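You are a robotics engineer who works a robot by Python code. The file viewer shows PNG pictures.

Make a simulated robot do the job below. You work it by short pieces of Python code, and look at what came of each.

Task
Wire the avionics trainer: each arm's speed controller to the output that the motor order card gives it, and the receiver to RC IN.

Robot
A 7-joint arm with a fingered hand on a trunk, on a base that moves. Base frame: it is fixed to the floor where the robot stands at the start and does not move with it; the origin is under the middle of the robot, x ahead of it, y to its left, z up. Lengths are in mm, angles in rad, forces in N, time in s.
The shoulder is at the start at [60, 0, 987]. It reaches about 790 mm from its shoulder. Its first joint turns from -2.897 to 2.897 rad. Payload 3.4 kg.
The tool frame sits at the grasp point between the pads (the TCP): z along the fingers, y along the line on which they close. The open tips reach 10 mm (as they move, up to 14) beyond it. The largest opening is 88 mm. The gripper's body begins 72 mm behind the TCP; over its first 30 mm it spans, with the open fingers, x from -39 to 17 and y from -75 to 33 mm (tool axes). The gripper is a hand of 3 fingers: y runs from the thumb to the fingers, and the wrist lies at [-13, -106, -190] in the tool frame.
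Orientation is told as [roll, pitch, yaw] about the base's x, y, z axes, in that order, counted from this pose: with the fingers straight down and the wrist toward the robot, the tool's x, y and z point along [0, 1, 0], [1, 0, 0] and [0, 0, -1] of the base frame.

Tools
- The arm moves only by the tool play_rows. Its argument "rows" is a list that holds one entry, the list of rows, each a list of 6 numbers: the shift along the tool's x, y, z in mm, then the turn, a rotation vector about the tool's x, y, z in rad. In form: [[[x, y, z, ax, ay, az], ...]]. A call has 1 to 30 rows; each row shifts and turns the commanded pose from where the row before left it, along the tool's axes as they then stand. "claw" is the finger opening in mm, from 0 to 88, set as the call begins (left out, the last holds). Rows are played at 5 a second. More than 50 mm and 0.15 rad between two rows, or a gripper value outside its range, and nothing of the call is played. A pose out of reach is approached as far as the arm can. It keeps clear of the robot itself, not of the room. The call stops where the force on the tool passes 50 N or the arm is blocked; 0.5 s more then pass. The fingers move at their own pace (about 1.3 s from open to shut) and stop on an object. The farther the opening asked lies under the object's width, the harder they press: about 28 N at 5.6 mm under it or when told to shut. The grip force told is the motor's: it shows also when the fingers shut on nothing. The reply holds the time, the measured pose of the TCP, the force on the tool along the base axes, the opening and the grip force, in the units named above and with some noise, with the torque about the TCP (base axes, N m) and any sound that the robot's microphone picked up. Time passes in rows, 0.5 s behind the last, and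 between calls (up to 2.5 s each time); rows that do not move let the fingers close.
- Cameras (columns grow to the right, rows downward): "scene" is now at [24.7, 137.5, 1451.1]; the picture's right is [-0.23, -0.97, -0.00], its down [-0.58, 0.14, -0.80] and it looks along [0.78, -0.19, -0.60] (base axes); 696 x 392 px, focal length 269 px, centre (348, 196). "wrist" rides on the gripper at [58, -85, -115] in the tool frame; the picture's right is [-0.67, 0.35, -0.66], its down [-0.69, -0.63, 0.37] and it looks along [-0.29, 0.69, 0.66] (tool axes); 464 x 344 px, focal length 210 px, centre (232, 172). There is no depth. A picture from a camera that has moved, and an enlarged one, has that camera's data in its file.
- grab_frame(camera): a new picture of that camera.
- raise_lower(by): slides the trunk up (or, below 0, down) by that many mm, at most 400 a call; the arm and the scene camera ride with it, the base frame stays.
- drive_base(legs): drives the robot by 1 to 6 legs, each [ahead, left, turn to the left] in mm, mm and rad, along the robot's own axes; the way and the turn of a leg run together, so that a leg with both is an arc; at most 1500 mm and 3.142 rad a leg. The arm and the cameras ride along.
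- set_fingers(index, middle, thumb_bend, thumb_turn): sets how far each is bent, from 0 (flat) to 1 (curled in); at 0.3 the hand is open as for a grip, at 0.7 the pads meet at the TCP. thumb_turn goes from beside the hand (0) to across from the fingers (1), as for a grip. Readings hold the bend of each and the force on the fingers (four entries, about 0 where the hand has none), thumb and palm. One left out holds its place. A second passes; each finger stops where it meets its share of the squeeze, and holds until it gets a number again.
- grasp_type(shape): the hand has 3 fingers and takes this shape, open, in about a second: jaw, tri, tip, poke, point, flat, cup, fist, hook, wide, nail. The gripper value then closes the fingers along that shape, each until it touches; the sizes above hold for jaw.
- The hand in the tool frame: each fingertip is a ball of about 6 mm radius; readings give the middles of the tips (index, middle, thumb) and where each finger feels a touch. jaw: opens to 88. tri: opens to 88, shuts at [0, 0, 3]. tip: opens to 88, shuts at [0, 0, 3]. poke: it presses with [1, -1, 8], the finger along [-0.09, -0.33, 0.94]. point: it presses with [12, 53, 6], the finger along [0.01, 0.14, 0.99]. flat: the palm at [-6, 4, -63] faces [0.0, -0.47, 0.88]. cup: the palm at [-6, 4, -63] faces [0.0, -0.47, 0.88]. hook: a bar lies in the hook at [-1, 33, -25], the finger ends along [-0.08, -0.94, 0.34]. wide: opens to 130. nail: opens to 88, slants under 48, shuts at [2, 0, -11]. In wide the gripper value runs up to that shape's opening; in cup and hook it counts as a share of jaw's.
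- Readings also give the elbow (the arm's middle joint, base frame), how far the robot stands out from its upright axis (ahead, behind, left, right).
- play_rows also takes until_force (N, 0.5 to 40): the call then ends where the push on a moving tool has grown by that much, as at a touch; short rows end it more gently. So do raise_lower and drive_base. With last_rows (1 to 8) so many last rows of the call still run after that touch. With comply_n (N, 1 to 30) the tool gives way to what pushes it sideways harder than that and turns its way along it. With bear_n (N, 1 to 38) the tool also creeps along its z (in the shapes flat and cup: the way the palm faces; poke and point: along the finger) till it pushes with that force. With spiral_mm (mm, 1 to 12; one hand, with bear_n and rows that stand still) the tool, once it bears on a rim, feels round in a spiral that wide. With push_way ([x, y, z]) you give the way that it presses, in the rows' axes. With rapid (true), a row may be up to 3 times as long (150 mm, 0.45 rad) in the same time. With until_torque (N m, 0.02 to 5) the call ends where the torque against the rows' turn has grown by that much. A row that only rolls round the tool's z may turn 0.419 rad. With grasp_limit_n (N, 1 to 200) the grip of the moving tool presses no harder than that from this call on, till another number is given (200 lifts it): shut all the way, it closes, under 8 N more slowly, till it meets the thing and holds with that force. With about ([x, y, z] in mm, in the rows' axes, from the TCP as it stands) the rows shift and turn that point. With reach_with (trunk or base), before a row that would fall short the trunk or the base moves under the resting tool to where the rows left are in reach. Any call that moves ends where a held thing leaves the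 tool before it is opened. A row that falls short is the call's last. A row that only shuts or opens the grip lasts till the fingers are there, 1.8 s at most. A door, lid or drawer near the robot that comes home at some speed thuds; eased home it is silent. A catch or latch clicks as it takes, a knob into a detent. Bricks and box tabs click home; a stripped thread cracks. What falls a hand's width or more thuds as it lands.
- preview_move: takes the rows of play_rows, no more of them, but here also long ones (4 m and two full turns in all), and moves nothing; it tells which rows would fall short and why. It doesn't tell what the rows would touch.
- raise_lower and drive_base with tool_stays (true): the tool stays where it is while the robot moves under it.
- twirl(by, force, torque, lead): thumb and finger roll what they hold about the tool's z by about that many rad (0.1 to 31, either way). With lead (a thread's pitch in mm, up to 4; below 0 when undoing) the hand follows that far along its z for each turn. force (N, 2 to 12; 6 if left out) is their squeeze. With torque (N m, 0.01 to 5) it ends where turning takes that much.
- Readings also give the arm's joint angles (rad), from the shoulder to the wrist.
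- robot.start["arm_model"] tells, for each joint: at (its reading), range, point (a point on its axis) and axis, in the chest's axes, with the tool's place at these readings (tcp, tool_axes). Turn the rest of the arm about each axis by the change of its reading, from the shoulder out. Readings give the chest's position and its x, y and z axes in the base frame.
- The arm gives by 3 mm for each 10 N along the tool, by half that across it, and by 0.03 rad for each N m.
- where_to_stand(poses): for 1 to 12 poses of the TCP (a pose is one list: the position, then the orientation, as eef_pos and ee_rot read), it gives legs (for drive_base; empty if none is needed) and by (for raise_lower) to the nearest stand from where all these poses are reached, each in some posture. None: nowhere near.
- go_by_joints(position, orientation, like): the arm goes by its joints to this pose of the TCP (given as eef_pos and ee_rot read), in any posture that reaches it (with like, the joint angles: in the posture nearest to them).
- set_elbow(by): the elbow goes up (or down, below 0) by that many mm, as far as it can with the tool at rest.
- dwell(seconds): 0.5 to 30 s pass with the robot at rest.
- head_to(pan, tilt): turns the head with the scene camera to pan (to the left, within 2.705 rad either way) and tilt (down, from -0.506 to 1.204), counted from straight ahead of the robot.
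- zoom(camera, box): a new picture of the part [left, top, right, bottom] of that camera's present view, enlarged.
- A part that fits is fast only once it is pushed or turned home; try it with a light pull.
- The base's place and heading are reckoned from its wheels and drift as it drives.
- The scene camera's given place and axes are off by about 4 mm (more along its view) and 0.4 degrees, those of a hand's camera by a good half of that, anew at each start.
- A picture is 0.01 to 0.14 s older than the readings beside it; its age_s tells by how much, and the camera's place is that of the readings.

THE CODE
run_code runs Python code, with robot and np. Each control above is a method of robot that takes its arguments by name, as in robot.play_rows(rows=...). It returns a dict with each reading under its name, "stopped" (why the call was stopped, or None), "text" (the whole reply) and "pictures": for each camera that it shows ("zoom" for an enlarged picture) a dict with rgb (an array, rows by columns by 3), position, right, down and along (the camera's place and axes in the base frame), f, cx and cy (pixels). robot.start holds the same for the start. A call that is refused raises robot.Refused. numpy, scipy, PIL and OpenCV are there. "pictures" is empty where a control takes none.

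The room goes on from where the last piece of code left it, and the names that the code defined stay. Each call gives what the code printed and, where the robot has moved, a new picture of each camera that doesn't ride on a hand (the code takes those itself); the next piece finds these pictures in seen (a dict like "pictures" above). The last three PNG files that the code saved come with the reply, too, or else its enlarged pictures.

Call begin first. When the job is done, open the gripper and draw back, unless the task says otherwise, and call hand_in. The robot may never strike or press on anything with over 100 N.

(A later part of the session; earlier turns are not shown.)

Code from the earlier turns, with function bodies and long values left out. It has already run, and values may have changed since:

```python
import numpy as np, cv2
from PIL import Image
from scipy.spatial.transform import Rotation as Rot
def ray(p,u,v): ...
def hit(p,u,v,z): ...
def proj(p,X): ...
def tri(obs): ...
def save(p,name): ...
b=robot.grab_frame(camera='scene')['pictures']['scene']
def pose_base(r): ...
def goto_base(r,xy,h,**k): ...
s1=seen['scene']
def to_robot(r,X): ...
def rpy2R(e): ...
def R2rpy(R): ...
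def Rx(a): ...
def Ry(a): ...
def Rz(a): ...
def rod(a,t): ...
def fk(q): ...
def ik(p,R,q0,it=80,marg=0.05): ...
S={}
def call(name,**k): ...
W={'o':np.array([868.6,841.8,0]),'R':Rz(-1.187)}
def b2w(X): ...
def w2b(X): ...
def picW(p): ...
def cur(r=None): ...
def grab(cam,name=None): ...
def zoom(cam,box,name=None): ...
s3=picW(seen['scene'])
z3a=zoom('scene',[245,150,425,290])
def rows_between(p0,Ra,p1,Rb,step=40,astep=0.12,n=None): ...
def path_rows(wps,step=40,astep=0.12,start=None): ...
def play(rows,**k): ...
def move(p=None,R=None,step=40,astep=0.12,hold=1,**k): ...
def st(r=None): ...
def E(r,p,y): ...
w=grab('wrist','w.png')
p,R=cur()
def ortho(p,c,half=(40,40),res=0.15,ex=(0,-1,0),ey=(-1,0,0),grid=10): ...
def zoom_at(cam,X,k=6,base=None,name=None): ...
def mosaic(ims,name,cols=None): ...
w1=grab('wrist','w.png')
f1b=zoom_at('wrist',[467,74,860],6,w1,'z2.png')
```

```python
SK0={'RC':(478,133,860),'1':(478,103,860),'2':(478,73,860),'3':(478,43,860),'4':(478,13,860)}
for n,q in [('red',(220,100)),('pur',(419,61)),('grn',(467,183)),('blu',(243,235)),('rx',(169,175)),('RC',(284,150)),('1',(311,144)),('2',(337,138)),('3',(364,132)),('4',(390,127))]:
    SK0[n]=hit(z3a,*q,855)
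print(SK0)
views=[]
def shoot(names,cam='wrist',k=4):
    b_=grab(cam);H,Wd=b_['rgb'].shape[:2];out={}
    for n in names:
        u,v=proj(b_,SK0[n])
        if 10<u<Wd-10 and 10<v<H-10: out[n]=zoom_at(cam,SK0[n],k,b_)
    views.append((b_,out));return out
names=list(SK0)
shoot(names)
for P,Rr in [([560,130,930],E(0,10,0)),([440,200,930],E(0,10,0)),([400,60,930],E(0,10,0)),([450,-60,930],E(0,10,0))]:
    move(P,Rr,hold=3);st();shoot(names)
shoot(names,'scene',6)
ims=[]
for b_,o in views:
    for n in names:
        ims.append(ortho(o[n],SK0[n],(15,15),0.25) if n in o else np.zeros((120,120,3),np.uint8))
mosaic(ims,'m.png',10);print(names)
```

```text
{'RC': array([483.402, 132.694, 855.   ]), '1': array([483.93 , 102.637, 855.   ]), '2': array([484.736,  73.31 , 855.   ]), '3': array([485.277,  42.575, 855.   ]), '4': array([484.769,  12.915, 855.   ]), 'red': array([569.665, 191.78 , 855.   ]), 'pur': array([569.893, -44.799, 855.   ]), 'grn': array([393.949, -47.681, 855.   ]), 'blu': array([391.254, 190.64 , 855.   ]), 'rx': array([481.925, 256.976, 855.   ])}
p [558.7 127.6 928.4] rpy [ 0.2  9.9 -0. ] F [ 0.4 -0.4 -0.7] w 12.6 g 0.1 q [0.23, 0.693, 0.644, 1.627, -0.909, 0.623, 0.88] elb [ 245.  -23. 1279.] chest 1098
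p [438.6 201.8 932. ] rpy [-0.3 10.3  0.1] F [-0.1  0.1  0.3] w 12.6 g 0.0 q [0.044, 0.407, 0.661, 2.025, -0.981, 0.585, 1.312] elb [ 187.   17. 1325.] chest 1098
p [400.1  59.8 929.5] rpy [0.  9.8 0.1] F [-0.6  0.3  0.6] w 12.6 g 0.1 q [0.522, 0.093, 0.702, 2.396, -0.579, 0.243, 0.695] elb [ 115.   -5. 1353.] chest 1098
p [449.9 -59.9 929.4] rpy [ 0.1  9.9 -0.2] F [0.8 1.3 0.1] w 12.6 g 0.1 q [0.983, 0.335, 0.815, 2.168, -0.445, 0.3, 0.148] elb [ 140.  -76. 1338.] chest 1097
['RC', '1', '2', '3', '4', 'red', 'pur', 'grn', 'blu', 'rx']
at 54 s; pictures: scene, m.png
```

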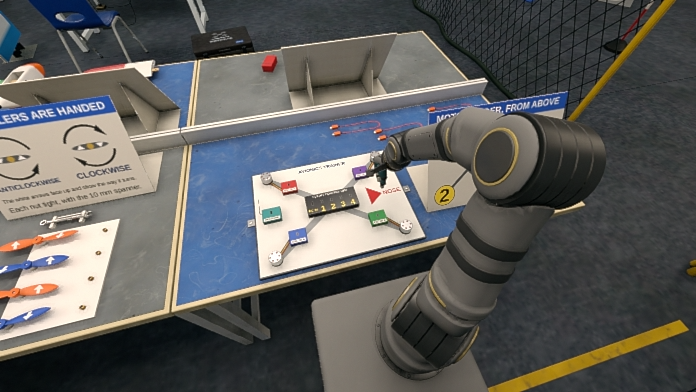

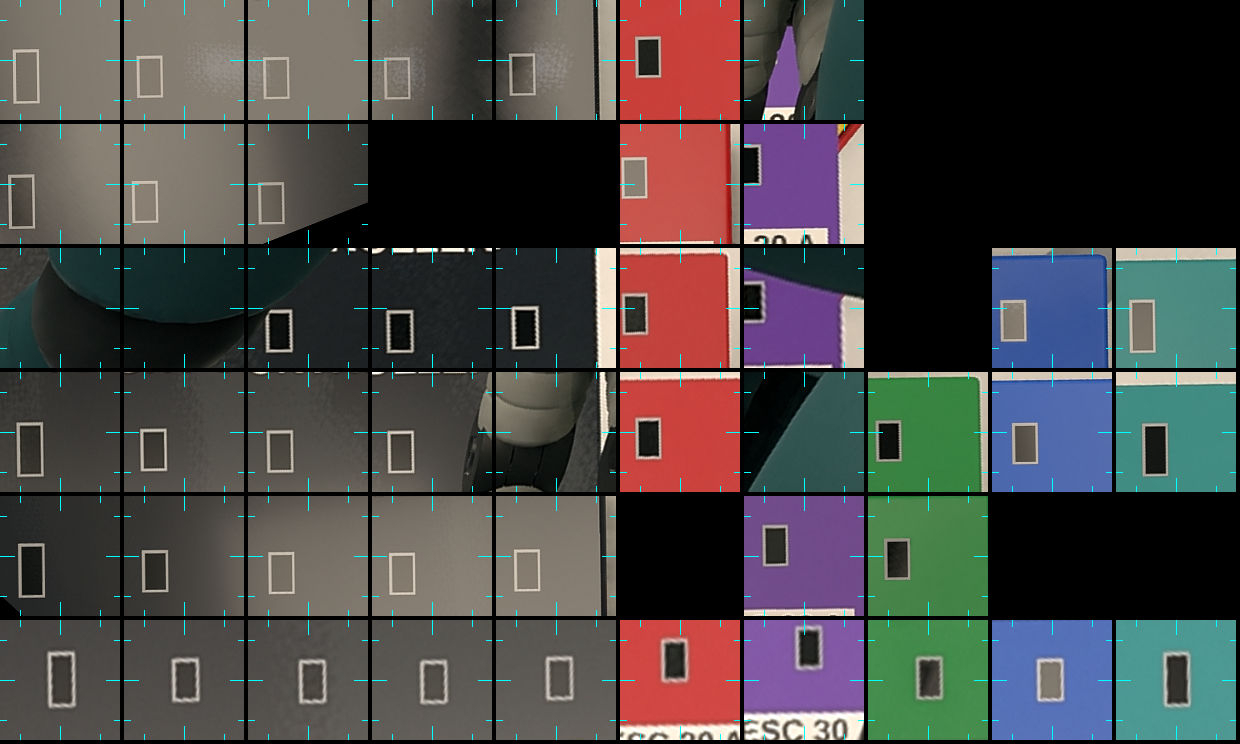

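```python
g=robot.grab_frame(camera='wrist');print(g.keys())
def rim_tpl(L,res,wd=6.5,t=0.75):
    ss=8;r_=res/ss;n1=int((L+3)/res)//2*2+1;n2=int((wd+3)/res)//2*2+1
    y=(np.arange(n1*ss)+.5-n1*ss/2)*r_;x=(np.arange(n2*ss)+.5-n2*ss/2)*r_
    o=(abs(y)[:,None]<L/2)&(abs(x)[None]<wd/2);i=(abs(y)[:,None]<L/2-t)&(abs(x)[None]<wd/2-t)
    return cv2.resize((o&~i).astype(np.float32),(n2,n1),interpolation=cv2.INTER_AREA)
def find_sock(p,c,n,half=18,res=0.15):
    im=ortho(p,c,(half,half),res,grid=0).astype(np.float32).min(2)
    im=im-cv2.medianBlur(im.astype(np.uint8),15).astype(np.float32);im=np.clip(im,0,40)
    T=rim_tpl(13.3 if n in('RC','rx') else 10.3,res)
    m=cv2.matchTemplate(im,T,cv2.TM_CCOEFF_NORMED);_,s,_,(x,y)=cv2.minMaxLoc(m)
    def sub(a,b_,c_): 
        d=a-2*b_+c_;return 0 if d==0 else .5*(a-c_)/d
    dx=sub(*m[y,x-1:x+2]) if 0<x<m.shape[1]-1 else 0;dy=sub(*m[y-1:y+2,x]) if 0<y<m.shape[0]-1 else 0
    X=np.array(c,float)+np.array([-(y+dy+T.shape[0]/2-im.shape[0]/2)*res,-(x+dx+T.shape[1]/2-im.shape[1]/2)*res,0])
    return X,s
for n in SK0: SK0[n]=SK0[n]+[-3,8,0]
for P,Rr in [([480,120,940],E(0,10,35)),([480,40,940],E(0,10,-35)),([460,120,940],E(30,10,0)),([460,80,940],E(-35,0,0)),([430,200,940],E(-35,0,0)),([430,-20,940],E(-35,0,0))]:
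    move(P,Rr,hold=4);st();shoot(names)
for b_,o in views:
    print([(n,)+tuple((find_sock(o[n],SK0[n],n)[0]-SK0[n])[:2].round(1).tolist())+(round(find_sock(o[n],SK0[n],n)[1],2),) for n in o])
save(views[-3][0],'w.png')
```

```text
dict_keys(['stopped', 'text', 'taken', 'pictures'])
p [479.9 120.4 939.6] rpy [-0.1 10.1 35. ] F [ 0.2  0.9 -0.1] w 12.6 g 0.1 q [0.639, 0.553, 0.962, 1.955, -0.569, 0.459, 0.0] elb [ 199.  -67. 1309.] chest 1098
p [479.2  40.3 939.1] rpy [ -0.1  10.1 -34.6] F [ 0.3  0.2 -1.1] w 12.6 g 0.0 q [0.079, 0.326, 0.298, 2.021, -0.792, 0.614, 1.41] elb [ 177.    0. 1332.] chest 1098
p [461.  119.7 941. ] rpy [30.1  9.9 -0.1] F [-1.1  0.3  0.2] w 12.6 g 0.0 q [0.955, 0.545, 1.087, 2.196, -0.216, 0.152, 0.361] elb [ 173. -102. 1313.] chest 1098
p [457.9  80.8 940.6] rpy [-35.   -0.1  -0.1] F [0.6 0.4 0.1] w 12.6 g 0.1 q [-0.333, 0.379, 0.225, 2.115, -1.388, 0.874, 1.405] elb [ 179.   49. 1329.] chest 1098
p [430.2 199.7 939. ] rpy [-35.   -0.1  -0.1] F [-0.2 -0.3 -0.1] w 12.6 g 0.0 q [-0.552, 0.552, 0.339, 1.862, -1.227, 1.143, 1.419] elb [ 195.   99. 1303.] chest 1098
p [429.9 -20.4 941. ] rpy [-35.   -0.1  -0.1] F [-0.1 -0.9 -0.5] w 12.6 g 0.0 q [-0.213, 0.178, 0.073, 2.402, -1.628, 0.667, 1.501] elb [ 138.   19. 1350.] chest 1098
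[('RC', -1.2, 0.4, 0.87), ('1', -1.2, 0.5, 0.89), ('2', -1.5, -0.1, 0.88), ('3', -1.6, 0.7, 0.86), ('4', -0.7, 0.4, 0.86), ('red', 3.7, -0.1, 0.95), ('pur', 5.4, 5.3, 0.22)]
[('RC', -1.5, 1.5, 0.86), ('1', -1.5, 1.7, 0.89), ('2', -1.9, 1.1, 0.89), ('red', 4.5, 3.4, 0.94), ('pur', 7.7, 5.9, 0.9)]
[('RC', 1.3, -4.4, 0.28), ('1', 4.4, -4.0, 0.3), ('2', -2.9, -0.8, 0.81), ('3', -2.9, -0.1, 0.8), ('4', -2.0, -0.4, 0.79), ('red', 1.4, 3.2, 0.91), ('pur', 4.4, 5.0, 0.87), ('blu', -0.2, 1.6, 0.92), ('rx', -1.6, 0.4, 0.93)]
[('RC', -1.4, -0.6, 0.85), ('1', -1.5, -0.5, 0.85), ('2', -1.9, -1.1, 0.85), ('3', -2.1, -0.3, 0.83), ('4', -3.1, 8.1, 0.25), ('red', 1.3, -0.2, 0.9), ('pur', 10.4, 0.8, 0.13), ('grn', 0.7, 1.8, 0.92), ('blu', 0.1, -1.3, 0.92), ('rx', -1.5, -2.8, 0.89)]
[('RC', -0.7, -1.0, 0.86), ('1', -0.9, -0.8, 0.86), ('2', -1.3, -1.4, 0.89), ('3', -1.5, -0.6, 0.88), ('4', -0.6, -0.8, 0.9), ('pur', 5.6, -0.9, 0.92), ('grn', 2.2, -0.3, 0.94)]
[('RC', 3.1, -8.4, 0.79), ('1', 3.0, -8.5, 0.78), ('2', 2.6, -9.2, 0.77), ('3', 2.5, -8.5, 0.78), ('4', 3.4, -8.9, 0.8), ('red', 7.9, -6.7, 0.82), ('pur', 11.0, -9.3, 0.79), ('grn', 3.5, -8.4, 0.81), ('blu', 3.0, -7.6, 0.84), ('rx', 3.1, -8.3, 0.8)]
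[('RC', -0.9, 2.3, 0.87), ('1', -0.9, 2.4, 0.88), ('2', -1.2, 1.8, 0.87), ('3', -1.3, 2.5, 0.86), ('4', -0.4, 2.2, 0.85), ('red', 3.0, 3.1, 0.9), ('pur', 6.7, 4.6, 0.89), ('blu', 1.6, 1.8, 0.91), ('rx', 0.0, 0.2, 0.91)]
[('RC', -2.6, 0.8, 0.87), ('1', -2.7, 0.9, 0.85), ('2', -3.2, 0.3, 0.86), ('3', -3.3, 1.2, 0.88), ('4', -2.4, 0.9, 0.88), ('pur', 5.7, 3.5, 0.9), ('grn', 1.9, 3.6, 0.9)]
[('RC', -2.8, 0.7, 0.93), ('1', 5.1, 0.1, 0.34), ('2', 5.4, -13.1, 0.22), ('3', -3.3, 2.0, 0.92), ('4', -2.3, 2.0, 0.93), ('red', 0.5, 0.7, 0.93), ('pur', -2.4, -11.5, 0.15), ('blu', 0.7, -0.8, 0.94), ('rx', -1.7, -2.7, 0.92)]
[('RC', -0.6, 1.4, 0.83), ('1', -0.9, 1.4, 0.84), ('2', -1.4, 0.7, 0.82), ('3', -1.6, 1.5, 0.8), ('4', -0.8, 1.2, 0.78), ('red', 2.3, 3.2, 0.93), ('pur', 4.2, 6.5, 0.87), ('grn', 1.3, 7.2, 0.94)]
[('RC', -2.9, -0.0, 0.79), ('1', -3.1, 0.1, 0.79), ('2', -3.6, -0.4, 0.78), ('3', -3.9, 0.4, 0.8), ('4', -3.1, 0.2, 0.78), ('red', -1.1, 5.1, 0.88), ('pur', -8.7, 8.4, 0.21), ('grn', -1.7, 9.2, 0.85), ('blu', -1.5, 3.9, 0.91), ('rx', -3.2, 1.9, 0.92)]
[('2', -1.0, -0.4, 0.81), ('3', -1.2, 0.1, 0.81), ('4', -0.5, -0.4, 0.83), ('pur', 3.8, 2.1, 0.87), ('grn', 0.4, 2.4, 0.92)]
at 69 s; pictures: scene, w.png
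```

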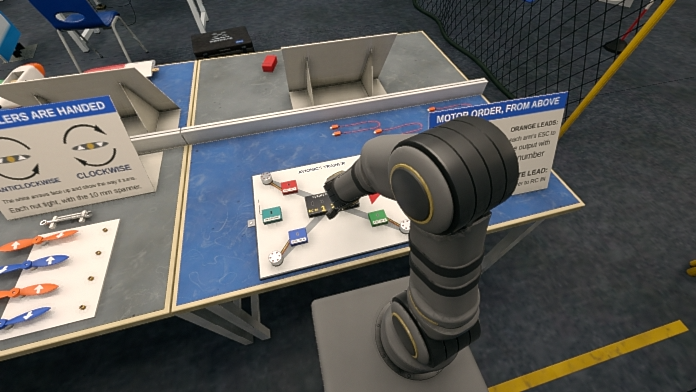

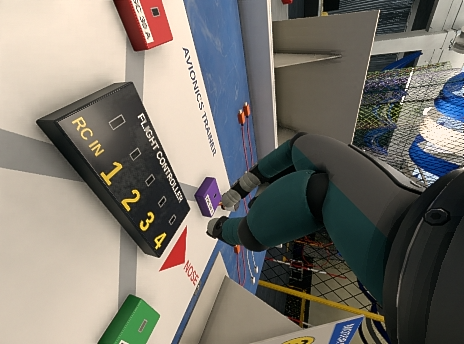

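```python
from scipy.optimize import least_squares
def corr(p,c):
    M=np.array([p['right'],p['down'],p['along']]).T
    u_,_,v_=np.linalg.svd(M);M=u_@v_
    q=dict(p);q['position']=np.array(p['position'])+M@c[3:6];M2=M@Rot.from_rotvec(c[:3]).as_matrix()
    q['right'],q['down'],q['along']=M2.T;return q
OBS=[]
for vi,(b_,o) in enumerate(views):
    for n in o:
        X,s=find_sock(o[n],SK0[n],n)
        if s>0.7: OBS.append((vi,n,o[n],proj(o[n],X),'scene' if vi==5 else 'wrist'))
def resid(x,pr=True):
    cw,cs=x[:6],x[6:12];P=x[12:].reshape(-1,3);out=[]
    for vi,n,p,uv,cam in OBS:
        q=corr(p,cw if cam=='wrist' else cs);X=P[names.index(n)]
        d=np.linalg.norm(X-q['position'])
        out+=list((proj(q,X)-uv)/p['f']*((X-q['position'])@q['along'])**2/d)
    if pr: out+=list(cw[:3]/0.005*0.3)+list(cw[3:]/2.5*0.3)+list(cs[:3]/0.007*0.3)+list(cs[3:]/4*0.3)
    return np.array(out)
x0=np.r_[np.zeros(12),np.array([SK0[n] for n in names]).ravel()]
sol=least_squares(resid,x0,x_scale=np.r_[[.005]*3,[1]*3,[.005]*3,[1]*3,np.ones(30)])
print(sol.x[:12].round(4));SK=dict(zip(names,sol.x[12:].reshape(-1,3)))
for n in names:print(n,SK[n].round(1))
rs=resid(sol.x,False).reshape(-1,2);print(rs.std())
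for vi in range(len(views)): print(vi,np.array([rs[i] for i in range(len(OBS)) if OBS[i][0]==vi]).round(1).tolist())
```

```text
[ 0.012 -0.003 -0.003 -1.343  1.869 -1.71  -0.004 -0.01  -0.005 -0.555
  3.524 -3.917]
RC [477.1 143.5 854.3]
1 [477.9 113.3 853.9]
2 [478.6  83.1 853.7]
3 [479.4  53.1 853.5]
4 [480.1  22.9 853.1]
red [570.4 205.6 851.1]
pur [577.5 -35.6 848.2]
grn [391.9 -39.5 849. ]
blu [386.8 201.2 850.7]
rx [477.  268.2 851.4]
0.43733696897400376
0 [[0.2, 0.0], [0.1, -0.0], [0.1, -0.0], [-0.0, -0.1], [-0.1, -0.1], [0.1, 0.5]]
1 [[-0.3, 0.2], [-0.2, 0.2], [-0.1, 0.3], [-0.2, 0.2], [0.3, -0.0]]
2 [[-0.7, -0.1], [-0.7, -0.0], [-0.8, 0.0], [-0.6, 0.0], [-0.8, -0.1], [-0.6, -0.1], [-0.5, 0.0]]
3 [[-0.8, 0.1], [-0.9, 0.1], [-0.8, 0.2], [-0.9, 0.1], [-0.6, 0.3], [-0.7, 0.4], [-0.1, 0.0], [-0.1, 0.4]]
4 [[-0.1, 0.0], [-0.1, -0.0], [-0.1, -0.0], [-0.2, -0.1], [-0.3, -0.1], [-0.3, 0.0], [-0.1, -0.2]]
5 [[-0.2, 0.0], [-0.2, 0.1], [-0.1, 0.0], [-0.1, 0.0], [-0.0, 0.2], [-0.2, 0.1], [0.0, -0.2], [0.3, 0.2], [0.3, -0.2], [0.2, -0.1]]
6 [[-0.2, 0.5], [-0.2, 0.6], [-0.2, 0.7], [-0.2, 0.7], [-0.3, 0.7], [0.1, 0.6], [0.1, 0.9], [0.1, 0.6], [0.1, 0.7]]
7 [[0.5, -0.1], [0.5, -0.1], [0.6, -0.2], [0.5, -0.2], [0.4, -0.2], [0.1, -0.0], [0.7, 0.0]]
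8 [[0.0, 0.3], [0.8, 0.5], [0.9, 0.5], [-0.2, 0.1], [-0.5, 0.6], [-0.5, 0.1]]
9 [[0.1, 0.2], [0.2, 0.2], [0.2, 0.3], [0.2, 0.3], [0.0, 0.2], [0.4, 0.3], [0.2, 0.1], [0.0, 0.4]]
10 [[0.7, -1.0], [0.7, -1.0], [0.7, -0.9], [0.7, -0.9], [0.6, -0.9], [1.4, -0.9], [0.3, -0.3], [0.5, -0.7], [0.9, -0.7]]
11 [[0.2, -0.3], [0.1, -0.6], [-0.1, -0.8], [-0.0, -0.6], [-0.1, -1.0]]
at 69 s; pictures: none, as the robot has not moved
```

```python
def resid2(x,useK,pr=True):
    cw,cs=x[:6],x[6:12];fs,k1=x[12:14]*useK;xy=x[14:34].reshape(-1,2);zf,ze=x[34:36];pv=x[36:].reshape(-1,6);out=[]
    for vi,n,p,uv,cam in OBS:
        q=corr(corr(p,cw if cam=='wrist' else cs),pv[vi]);i=names.index(n);X=np.r_[xy[i],zf if i<5 else ze]
        d=np.linalg.norm(X-q['position']);m=(proj(q,X)-[p['cx'],p['cy']])/p['f']
        if cam=='wrist': m=m*(1+fs+k1*(m@m))
        out+=list((m-(uv-[p['cx'],p['cy']])/p['f'])*((X-q['position'])@q['along'])**2/d/0.1)
    if pr: out+=list(cw[:3]/0.005)+list(cw[3:]/2.5)+list(cs[:3]/0.007)+list(cs[3:]/4)+list(x[12:14]/0.05)+list((pv[:,:3]/0.0015).ravel())+list((pv[:,3:]/0.3).ravel())
    return np.array(out)
for useK in ([0,0],[1,0],[1,1]):
    x0=np.r_[sol.x[:12],0,0,np.array([SK[n][:2] for n in names]).ravel(),854,850,np.zeros(6*len(views))]
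    s2_=least_squares(resid2,x0,args=(np.array(useK),),x_scale='jac')
    print(useK,round(s2_.cost,1),np.array2string(s2_.x[:14],precision=4),s2_.x[34:36],resid2(s2_.x,np.array(useK),False).std())
    print(s2_.x[14:34].reshape(-1,2).round(1).tolist())
    if useK==[0,0]: solA=s2_
print(solA.x[36:].reshape(-1,6)*[1000,1000,1000,1,1,1])
```

```text
[0, 0] 38.4 [ 0.0057  0.0023 -0.0039 -2.541   0.1273 -1.673  -0.0023 -0.0065 -0.0053
 -3.9076  4.686  -2.8406  0.     -0.    ] [854.218 850.225] 0.2872214078267079
[[477.6, 143.4], [478.2, 113.4], [478.8, 83.4], [479.4, 53.3], [480.0, 23.3], [571.4, 205.3], [576.3, -34.9], [392.1, -38.5], [387.3, 201.7], [478.1, 268.5]]
[1, 0] 38.3 [ 0.0057  0.0022 -0.0039 -2.5059  0.1381 -1.5977 -0.0024 -0.0067 -0.0052
 -3.7674  4.6469 -2.9571 -0.0006  0.    ] [854.241 850.256] 0.2893689974238246
[[477.6, 143.4], [478.2, 113.4], [478.8, 83.4], [479.4, 53.3], [480.0, 23.3], [571.4, 205.3], [576.3, -34.9], [392.1, -38.6], [387.3, 201.7], [478.1, 268.5]]
[1, 1] 38.2 [ 0.0057  0.0022 -0.0039 -2.513   0.1393 -1.5896 -0.0024 -0.0067 -0.0052
 -3.7842  4.6646 -2.9891 -0.0007 -0.0001] [854.237 850.253] 0.28948038782564495
[[477.6, 143.4], [478.2, 113.4], [478.8, 83.4], [479.4, 53.3], [480.0, 23.3], [571.4, 205.3], [576.3, -34.9], [392.1, -38.6], [387.3, 201.7], [478.1, 268.5]]
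[[-1.047 -0.016  0.647 -0.145  0.044  0.184]
 [-1.282  0.411 -0.158  0.14   0.23   0.002]
 [ 0.227 -1.263  0.316 -0.551 -0.145  0.433]
 [-0.382 -1.6    0.038 -0.476 -0.111  0.233]
 [ 1.412 -1.144 -0.856 -0.218 -0.148 -0.196]
 [-0.108 -0.3   -0.243 -0.022  0.026 -0.016]
 [-1.259 -0.071  0.29   0.059  0.648  0.252]
 [-0.276  0.693 -0.71   0.17   0.094  0.198]
 [-0.657 -0.323 -0.607  0.247 -0.173 -0.919]
 [ 0.395  0.608 -0.953  0.398  0.573 -0.152]
 [ 1.877  1.641  0.554  0.287 -0.605 -0.226]
 [ 1.505  1.268  1.088  0.051 -0.406  0.166]]
at 69 s; pictures: none, as the robot has not moved
```

```python
import time
CAL={'wrist':solA.x[:6].copy(),'scene':solA.x[6:12].copy()}
xy=solA.x[14:34].reshape(-1,2);SK={n:np.r_[xy[i],solA.x[34] if i<5 else solA.x[35]] for i,n in enumerate(names)}
def grab(cam,name=None):
    p=corr(picW(robot.grab_frame(camera=cam)['pictures'][cam]),CAL[cam])
    if name: save(p,name)
    return p
def zoom(cam,box,name=None):
    p=corr(picW(robot.zoom(camera=cam,box=[float(x) for x in box])['pictures']['zoom']),CAL[cam])
    if name: save(p,name)
    return p
move([480,40,1000],E(0,0,0));st()
move([700,-50,960],E(0,-10,0),hold=4);st()
wA=grab('wrist','w.png')
zA=zoom_at('wrist',[820,-5,826],4,wA);zB=zoom_at('wrist',[760,-165,826],4,wA)
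mosaic([zA['rgb'],zB['rgb']],'m.png')
```

```text
p [480.6  39.4 999.3] rpy [ 0.1  0.2 -0.2] F [-0.4 -0.2 -0.6] w 12.6 g 0.1 q [0.073, 0.072, 0.159, 2.171, -0.234, 0.267, 0.29] elb [ 111.    2. 1354.] chest 1098
p [700.2 -47.7 960. ] rpy [-0.1 -9.9  0.2] F [-0.7 -0.2  0.7] w 12.6 g 0.1 q [0.284, 0.855, 0.26, 1.223, -0.199, 0.272, -0.028] elb [ 275.  -53. 1243.] chest 1098
at 74 s; pictures: scene, w.png, m.png
```

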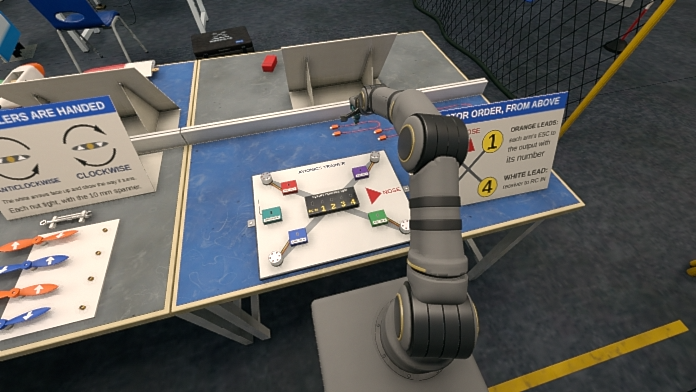

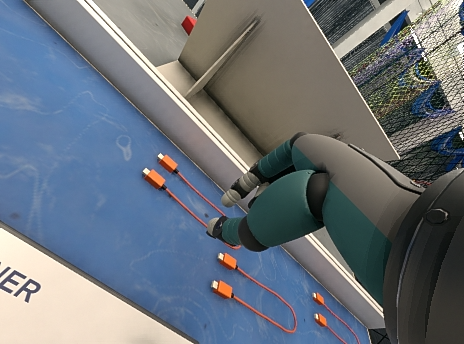

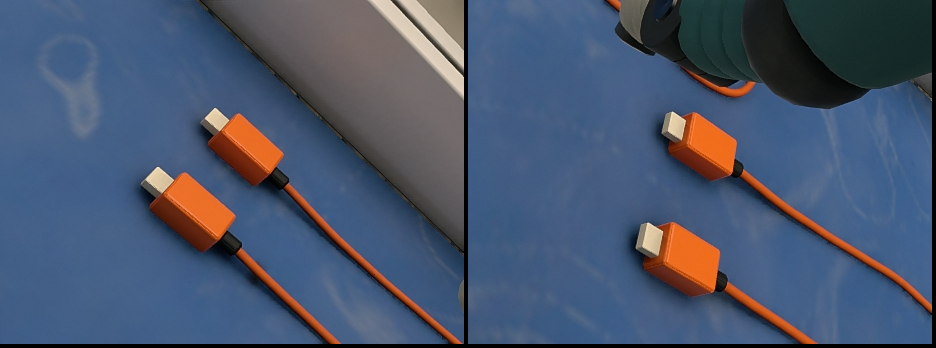

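```python
zB6=zoom_at('wrist',[745,-160,826],6,wA)
move([735,-175,900],E(0,-20,0),hold=4);st()
wB=grab('wrist','w.png')
zB2=zoom_at('wrist',[745,-160,826],4,wB)
mosaic([cv2.resize(zB6['rgb'],None,fx=1.5,fy=1.5),cv2.resize(zB2['rgb'],None,fx=1.5,fy=1.5)],'m.png')
mosaic([ortho(wA,[770,-180,824],(220,130),0.5,grid=50)],'o.png')
```

```text
p [ 735.7 -176.1  899.6] rpy [ -0.  -20.1   0.2] F [-0.1  0.5  1. ] w 12.6 g 0.0 q [0.646, 1.311, 0.691, 0.848, -0.276, 0.201, -0.506] elb [ 279. -140. 1142.] chest 1098
at 75 s; pictures: scene, w.png, m.png, o.png
```

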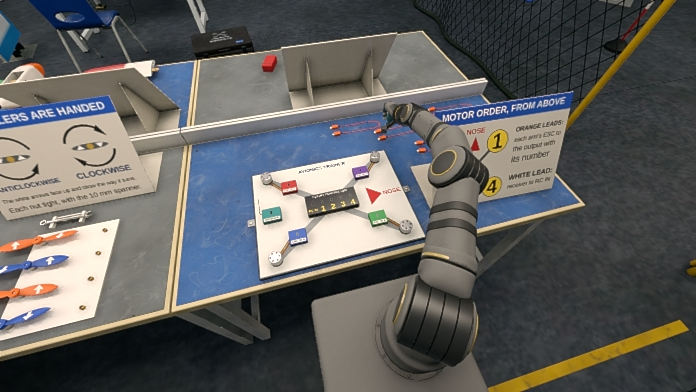

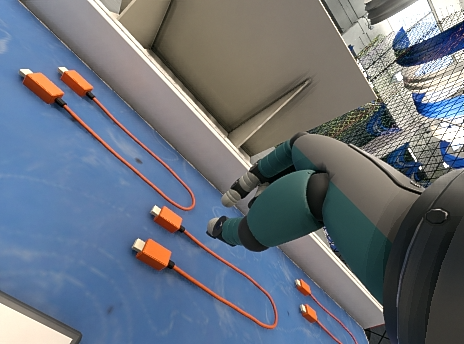

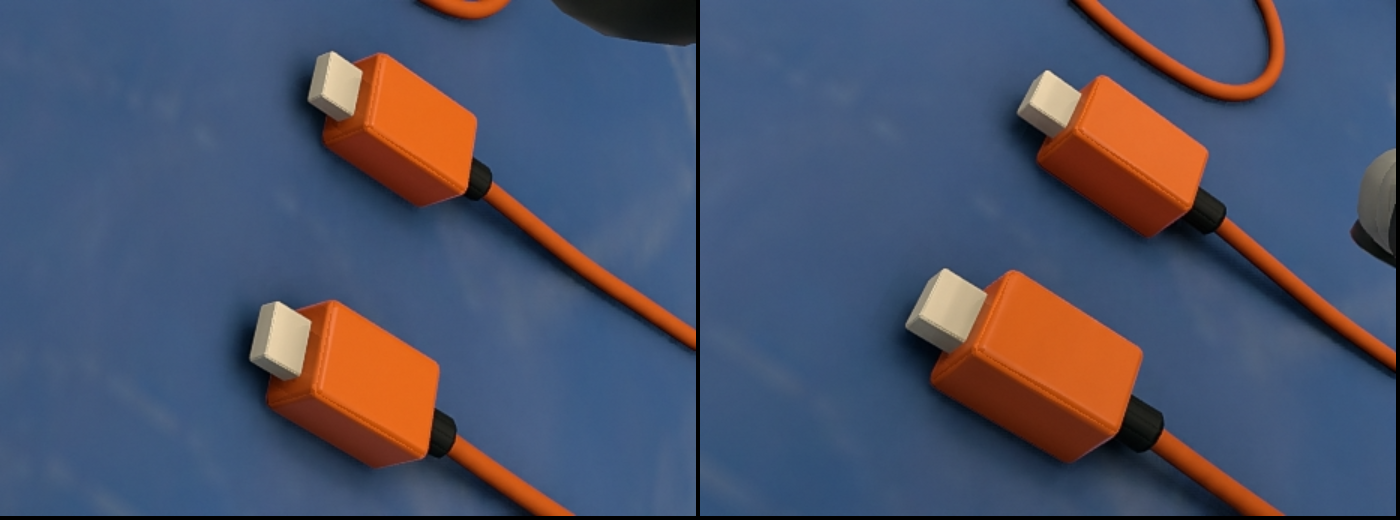

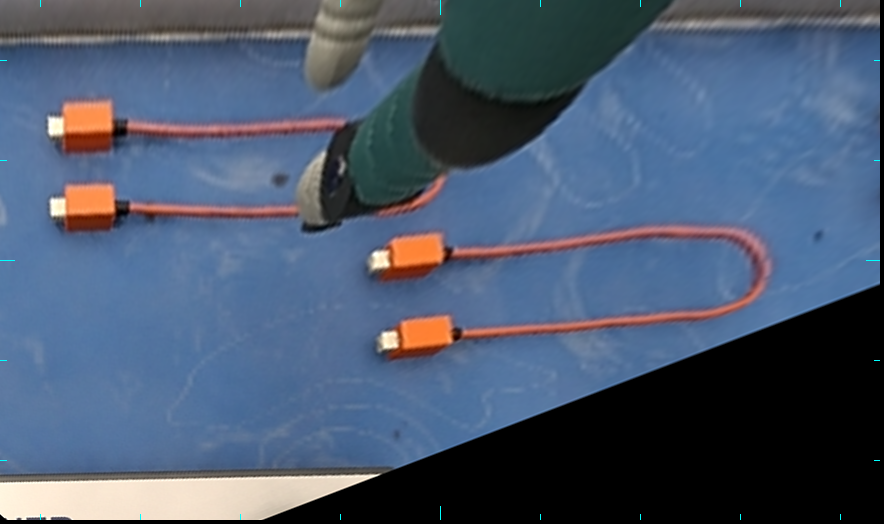

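```python
# plug frame: a = axis toward tip, b = width, c = thickness ; origin body centre
ptsA={'Tff':(333,299),'Tfn':(313,391),'Trf':(441,366),'Trn':(430,455),'Bfn':(266,403),'Brn':(375,467),'mtf':(278,301),'mtn':(264,360),'mbf':(311,321),'mbn':(301,376),'mBn':(250,361)}
ptsB={'Tff':(1013,268),'Tfn':(970,352),'Trf':(1144,349),'Trn':(1118,430),'Bfn':(929,379),'Brn':(1067,464),'mtf':(946,268),'mtn':(919,316),'mbf':(987,292),'mbn':(962,342),'mBn':(905,325)}
def mdl(d):
    L,Wd,T,l,w_,t=d
    return {'Tff':(L/2,-Wd/2,T/2),'Tfn':(L/2,Wd/2,T/2),'Trf':(-L/2,-Wd/2,T/2),'Trn':(-L/2,Wd/2,T/2),'Bfn':(L/2,Wd/2,-T/2),'Brn':(-L/2,Wd/2,-T/2),'mtf':(L/2+l,-w_/2,t/2),'mtn':(L/2+l,w_/2,t/2),'mbf':(L/2,-w_/2,t/2),'mbn':(L/2,w_/2,t/2),'mBn':(L/2+l,w_/2,-t/2)}
def rf(x):
    m=mdl(x[4:10]);R=Rz(x[3]);o=[]
    for k in m:
        X=x[:3]+R@np.array(m[k]);o+=list(proj(zB6,X)-np.array(ptsA[k])/1.5)+list(proj(zB2,X)-(np.array(ptsB[k])-[700,0])/1.5)
    return o
s_=least_squares(rf,[730,-165,828,1.6,22,14,10,8,8,4]);print(s_.x,np.std(s_.fun))
```

```text
[ 728.131 -165.671  828.722    1.684   22.929   12.749   10.573    6.856
    7.867    3.019] 1.2759370800081098
at 75 s; pictures: none, as the robot has not moved
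```

```python
move([640,0,1000],E(0,-10,0));move([450,60,1050],E(0,0,0),hold=3);st()
wC=grab('wrist','w.png')
r=call('head_to',pan=-0.25,tilt=0.95)
sC=grab('scene')
va=corr(views[0][0],CAL['wrist']);vb=corr(views[9][0],CAL['wrist'])
for z in np.arange(830,842,1.):
    A=ortho(va,[480,-70,z],(28,35),0.3,grid=0).astype(float);B=ortho(vb,[480,-70,z],(28,35),0.3,grid=0).astype(float)
    fa=(A[...,0]-A[...,1]).clip(0,90);fb=(B[...,0]-B[...,1]).clip(0,90)
    print(z,np.abs(fa-fb).mean().round(2),end='; ')
s1w=corr(picW(s1),CAL['scene'])
zc=zoom('scene',[400,80,600,230],'z.png')
mosaic([ortho(corr(s3,CAL['scene']),[520,80,835],(300,280),0.7,grid=50)],'o.png')
```

```text
p [ 449.8   56.1 1048.4] rpy [-0.3  0.  -0. ] F [0.  0.  0.3] w 12.9 g 0.1 q [-0.103, -0.133, 0.044, 2.215, -0.206, 0.426, 0.305] elb [  60.   -0. 1363.] chest 1098
830.0 5.98; 831.0 5.61; 832.0 6.11; 833.0 6.94; 834.0 7.83; 835.0 8.7; 836.0 9.62; 837.0 10.56; 838.0 11.52; 839.0 12.46; 840.0 13.37; 841.0 14.25;
at 80 s; pictures: scene, w.png, z.png, o.png
```

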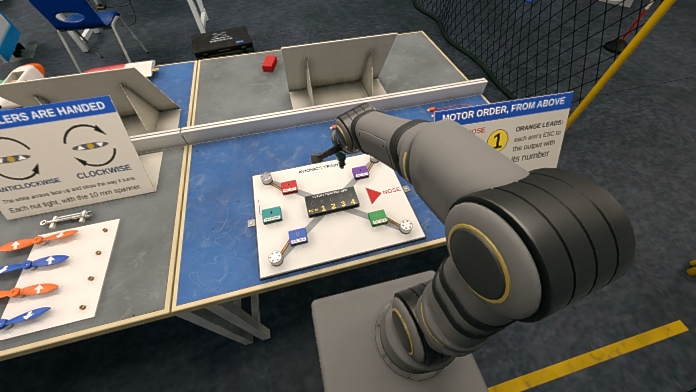

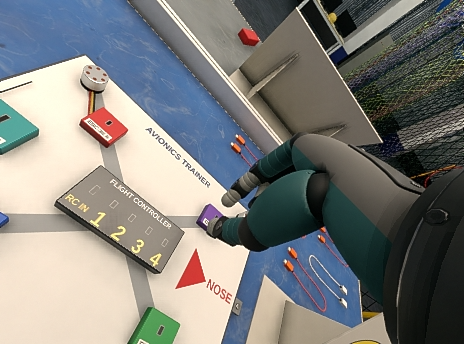

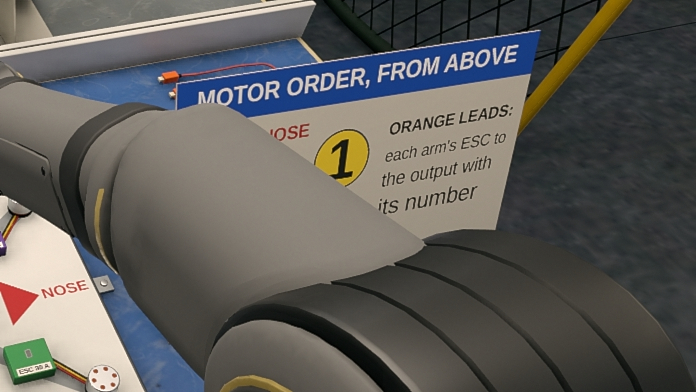

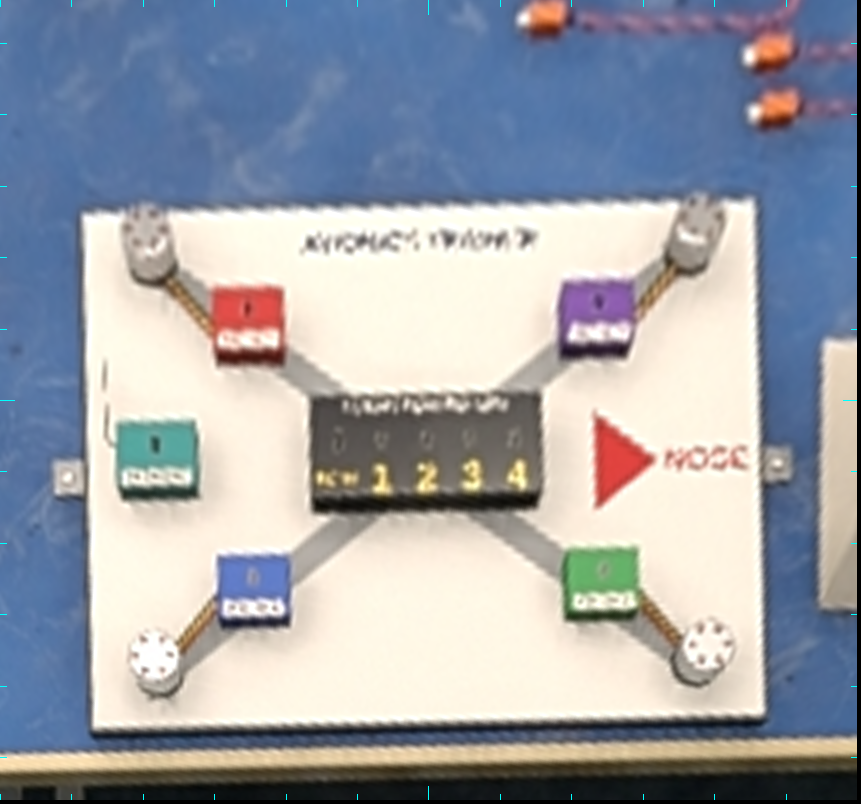

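```python
wq=corr(w,CAL['wrist']);s3c=corr(s3,CAL['scene'])
print('cardTL',tri([(wq,322,276),(s3c,428,112),(zc,177,83)]))
X,_=tri([(wq,322,276),(s3c,428,112),(zc,177,83)])
print('cardTR',hit(zc,541,30,X[2]),'BL',hit(s3c,428,211,824),'plate far-left',hit(s3c,406,169,824))
bb=corr(b,CAL['scene'])
c0=hit(bb,358,181,823);c1=hit(bb,361,40,823);e1=(c1-c0)/np.linalg.norm(c1-c0);e2=np.array([e1[1],-e1[0],0])
for n,q in [('E1',(537,103)),('E2',(549,103)),('Eloop',(560,155)),('D1',(501,138)),('D2',(517,138)),('Dloop',(500,93)),('Cloop',(475,115)),('B2',(493,47)),('cardBR',(391,153)),('cardplate',(463,157)),('div',(607,183)),('boardcorner',(366,43))]:
    d=hit(bb,*q,826)-c0;print(n,round(d@e2),round(d@e1))
```

```text
cardTL (array([ 542.507, -219.04 , 1064.901]), [array([ 8.6, -5. ]), array([2.8, 3. ]), array([-9.1,  8.7])])
cardTR [ 542.11  -675.248 1064.901] BL [ 383.775 -203.281  824.   ] plate far-left [ 563.608 -199.2    824.   ]
E1 527 284
E2 562 285
Eloop 535 96
D1 391 148
D2 435 150
Dloop 426 322
Cloop 334 230
B2 450 541
cardBR 87 88
cardplate 277 81
div 625 13
boardcorner 17 549
at 80 s; pictures: none, as the robot has not moved
```

```python
move([430,40,1130],E(0,0,0),hold=3);st()
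w2=grab('wrist','w.png')
sD=grab('scene')
zc2=zoom('scene',[390,80,600,230],'z.png')
A=cv2.resize(s3['rgb'][80:230,380:600],None,fx=3,fy=3,interpolation=cv2.INTER_CUBIC);B=cv2.resize(sD['rgb'][80:230,380:600],None,fx=3,fy=3,interpolation=cv2.INTER_CUBIC)
mosaic([A,B],'m.png')
```

```text
p [ 430.6   39.5 1131.3] rpy [ 0.5  0.1 -0.1] F [ 0.2 -0.4  0.6] w 12.9 g 0.1 q [-0.126, -0.295, -0.028, 2.093, -0.091, 0.705, 0.148] elb [  19.   -3. 1358.] chest 1098
at 82 s; pictures: scene, w.png, z.png, m.png
```

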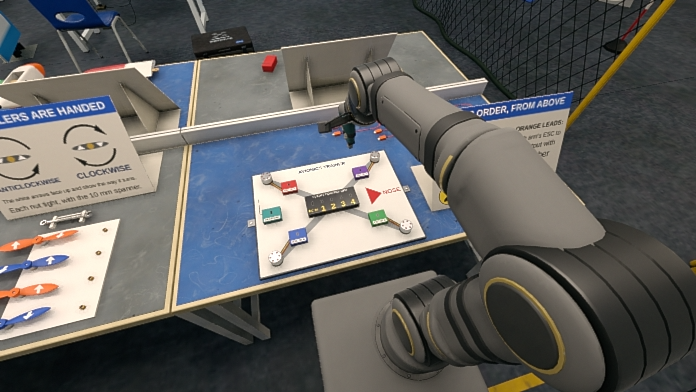

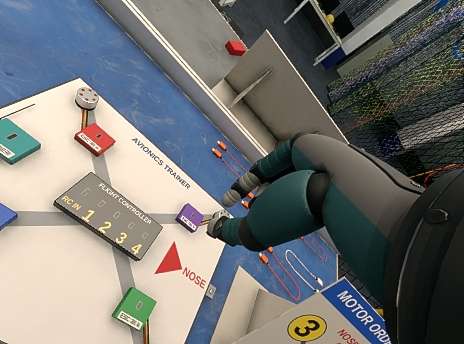

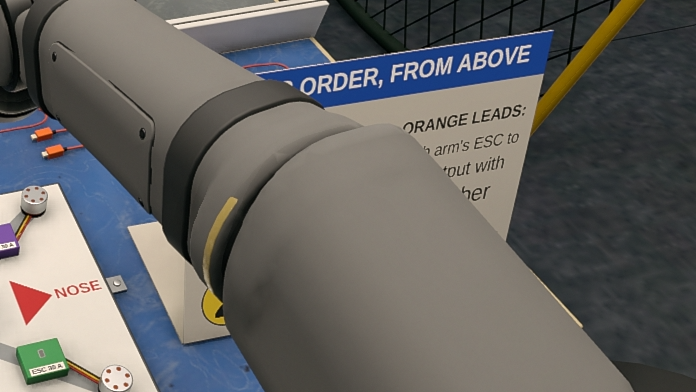

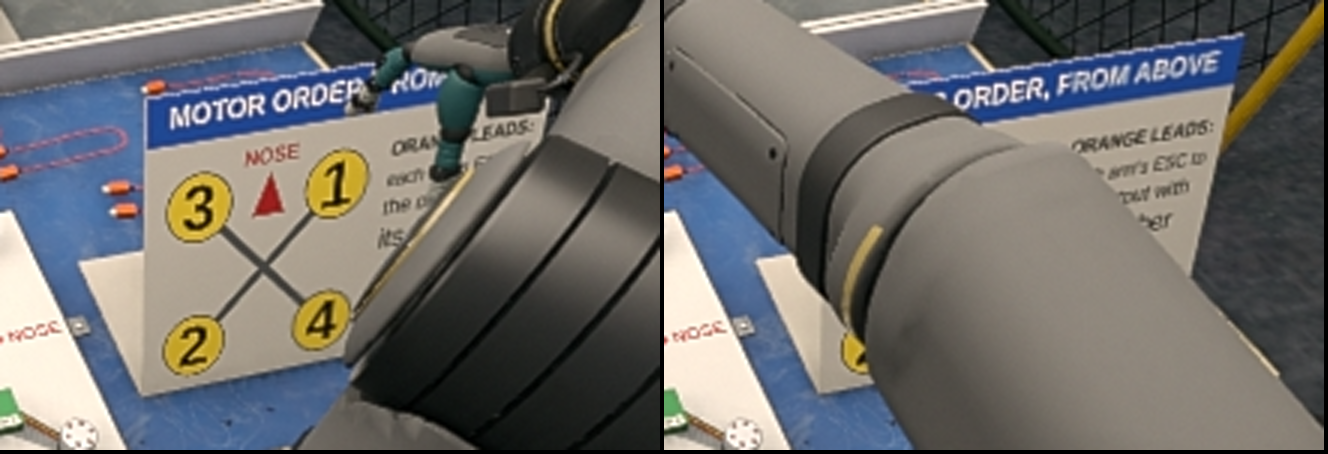

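```python
print('old BL',hit(s3c,380+140/3,80+395/3,824),'new',hit(zc2,183,343,824))
print('old plate',hit(s3c,380+80/3,80+262/3,824),'new',hit(zc2,128,226,824))
print('old TL',tri([(wq,322,276),(s3c,428,112.3)]))
Xn=tri([(w2,320,291),(zc,177,83)]);print('new TL',Xn)
print('TR',hit(zc2,553,30,Xn[0][2]))
```

```text
old BL [ 382.492 -198.251  824.   ] new [ 380.284 -214.257  824.   ]
old plate [ 570.335 -204.265  824.   ] new [ 570.911 -219.55   824.   ]
old TL (array([ 531.563, -203.77 , 1069.727]), [array([ 6.3, -4. ]), array([-0.3,  4.6])])
new TL (array([ 513.358, -209.523, 1071.182]), [array([13.4, -6.1]), array([-4.4, 22.9])])
TR [ 535.037 -663.11  1071.182]
at 82 s; pictures: none, as the robot has not moved
```

```python
ZT=823.2;ZB=831.
LM={'nose':(481,-110,ZB),'tri':(481,-55,ZB),'avi':(628,130,ZB),'tra':(629,45,ZB),'red':(556,205,850.2),'pur':(561,-35,850.2),'grn':(377,-39,850.2),'blu':(372,201,850.2),'rx':(463,268,850.2),'rcin':(455,143,854.2),'d12':(455,98,854.2),'d34':(456,38,854.2),'fc':(500,83,854.2),'c1':(296,314,ZB),'c2':(304,-155,ZB),'c3':(654,322,ZB),'c4':(662,-148,ZB)}
LT={};sD=grab('scene')
for n,X in LM.items():
    LT[n]=ortho(zoom_at('scene',X,4,sD),X,(24,16),0.4,grid=0)
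mosaic(list(LT.values()),'m.png',6)
def localize(half=60,apply=True,cam='scene',verbose=True):
    b_=grab(cam);H,Wd=b_['rgb'].shape[:2];A=[];B=[];nm=[]
    for n,X in LM.items():
        u,v=proj(b_,X)
        if not(5<u<Wd-5 and 5<v<H-5): continue
        im=ortho(zoom_at(cam,X,3 if half>30 else 4,b_),X,(24+half,16+half),0.4,grid=0)
        m=cv2.matchTemplate(im,LT[n],cv2.TM_CCOEFF_NORMED);_,s,_,(x,y)=cv2.minMaxLoc(m)
        if s>0.7: A.append(np.array(X[:2])+[half-y*.4,half-x*.4]);B.append(X[:2]);nm.append(n)
    A=np.array(A);B=np.array(B,float)
    def fit(i):
        a_=A[i]-A[i].mean(0);b2=B[i]-B[i].mean(0)
        t=np.arctan2((a_[:,0]*b2[:,1]-a_[:,1]*b2[:,0]).sum(),(a_*b2).sum());R=Rz(t)[:2,:2]
        return t,R,B[i].mean(0)-R@A[i].mean(0)
    best=[]
    for i in range(len(A)):
        for j in range(i):
            t,R,d=fit([i,j]);inl=np.where(np.linalg.norm(A@R.T+d-B,axis=1)<2.5)[0]
            if len(inl)>len(best):best=inl
    if len(best)<4: print('localize failed',nm);return None
    t,R,d=fit(best);c=np.array([480,83.])
    if verbose: print('loc n',len(best),'/',len(A),'rot',round(t,4),'shift at FC',(R@c+d-c).round(1),'rms',np.linalg.norm(A[best]@R.T+d-B[best],axis=1).mean().round(2))
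    if apply:
        W['R']=W['R']@Rz(t).T;W['o']=W['o']-W['R']@np.r_[d,0]
    return t,d
localize(apply=False)
def chestW(r=None):
    r=r or S['r'];return b2w(r['chest position']),W['R'].T@np.array(r['chest axes']).T
def card_dist(P):
    P=np.atleast_2d(P);tri_=np.array([[381,823],[542,1062],[571,823.]]);q=P[:,[0,2]];ds=[];ins=np.ones(len(P),bool)
    for i in range(3):
        a_,b_=tri_[i],tri_[(i+1)%3];e=b_-a_;t=((q-a_)@e/(e@e)).clip(0,1);ds.append(np.linalg.norm(q-a_-t[:,None]*e,axis=1));ins&=(e[0]*(q-a_)[:,1]-e[1]*(q-a_)[:,0])<0
    d=np.where(ins,0,np.min(ds,0));dy=np.maximum(0,np.maximum(P[:,1]+214,-675-P[:,1]));return np.hypot(d,dy)
def spheres(q,cp,cR):
    p,R,P,A=fk(q);out=[]
    def seg(a_,b_,r1,r2,n=8):
        for t in np.linspace(0,1,n): out.append(np.r_[cp+cR@(a_+(b_-a_)*t),r1+(r2-r1)*t])
    seg(P[1],P[3],70,75);seg(P[3],P[5],70,50);seg(P[5],p+R@[-10,-20,-85],50,45,4);seg(p+R@[-5,0,-50],p+R@[0,0,-10],35,25,3);seg(p+R@[58,-85,-115],p+R@[58,-85,-115],28,28,1)
    return np.array(out)
def clear(r=None):
    r=r or S['r'];s=spheres(r['joint angles'],*chestW(r));d=card_dist(s[:,:3])-s[:,3];return round(d.min()),int(d.argmin())
print(clear())
r=call('raise_lower',by=-110);st()
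r=call('drive_base',legs=[[105,-30,0]],until_force=20);st();print(r['stands out'],chestW()[0])
r=call('head_to',pan=-0.2,tilt=1.0)
localize();print(chestW()[0],clear())
```

```text
loc n 17 / 17 rot 0.0 shift at FC [0. 0.] rms 0.0
(261, 21)
p [ 430.8   41.2 1022. ] rpy [ 0.5  0.1 -0.1] F [-0.5  0.   0.2] w 12.9 g 0.1 q [-0.075, -0.293, 0.016, 2.098, -0.068, 0.696, 0.131] elb [  17.   -1. 1249.] chest 990
STOPPED drive_base stopped in leg 1: the robot was blocked (the scanner: something stands in the base's way); the commanded pose is now the measured one
p [ 516.8   15.3 1020.2] rpy [ 0.5  0.1 -0.1] F [-0.  -0.1  0.4] w 12.9 g 0.0 q [-0.075, -0.293, 0.016, 2.098, -0.068, 0.695, 0.131] elb [ 106.  -25. 1249.] chest 990
[467.0, 271.0, 273.0, 279.0] [ 84.378 -23.397 989.6  ]
loc n 17 / 17 rot 0.0008 shift at FC [-0.3  0.7] rms 0.21
[ 84.198 -22.99  989.6  ] (184, 19)
at 90 s; pictures: scene, m.png
```

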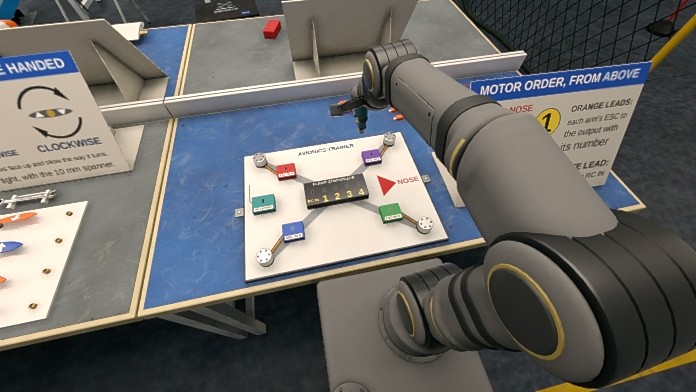

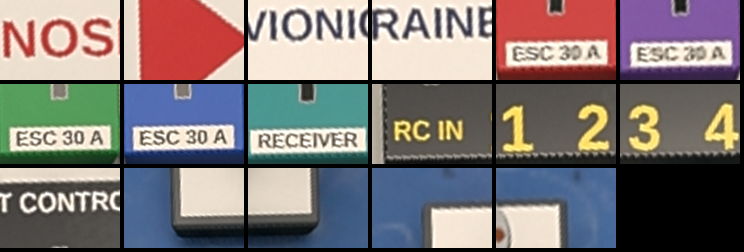

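```python
def ikW(p,R,q0=None,cp=None,cR=None):
    c,cr=chestW();cp=c if cp is None else np.array(cp,float);cR=cr if cR is None else cR
    return ik(cR.T@(np.array(p,float)-cp),cR.T@R,S['r']['joint angles'] if q0 is None else q0)
def preview(wps):
    rows=path_rows(wps,step=300,astep=0.8);r=robot.preview_move(rows=[rows]);print(r['text']);return r
for roll in (0,30,45):
  for P in ([795,-2,832],[835,-2,832]):
    q,ok=ikW(P,E(roll,0,0));s=spheres(q,*chestW());print(roll,P,ok,q,(card_dist(s[:,:3])-s[:,3]).min().round())
preview([([700,30,950],E(30,0,0)),([795,-2,880],E(45,0,0)),([795,-2,832],E(45,0,0))])
sE=grab('scene');zz=zoom_at('scene',[800,-60,826],4,sE,'z.png')
```

```text
0 [795, -2, 832] True [-0.011  1.027  0.009  0.891 -0.028  0.578  0.032] 136.0
0 [835, -2, 832] False [-0.013  1.44   0.009  0.145 -0.021  0.899  0.02 ] 132.0
30 [795, -2, 832] True [ 0.159  1.121  0.01   0.827  0.818  0.72  -0.481] 68.0
30 [835, -2, 832] False [ 0.127  1.525 -0.181  0.092  0.803  0.957 -0.181] 74.0
45 [795, -2, 832] True [ 0.213  1.237 -0.02   0.722  1.121  0.878 -0.569] 40.0
45 [835, -2, 832] False [ 0.174  1.411 -0.087  0.402  1.083  0.924 -0.398] 51.0
every row is in reach
fingertips at the last pose, as now bent (base frame): [[1171.0, 92.0, 830.0], [1132.0, 94.0, 855.0], [1161.0, 117.0, 830.0]]
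at 90 s; pictures: scene, z.png
```

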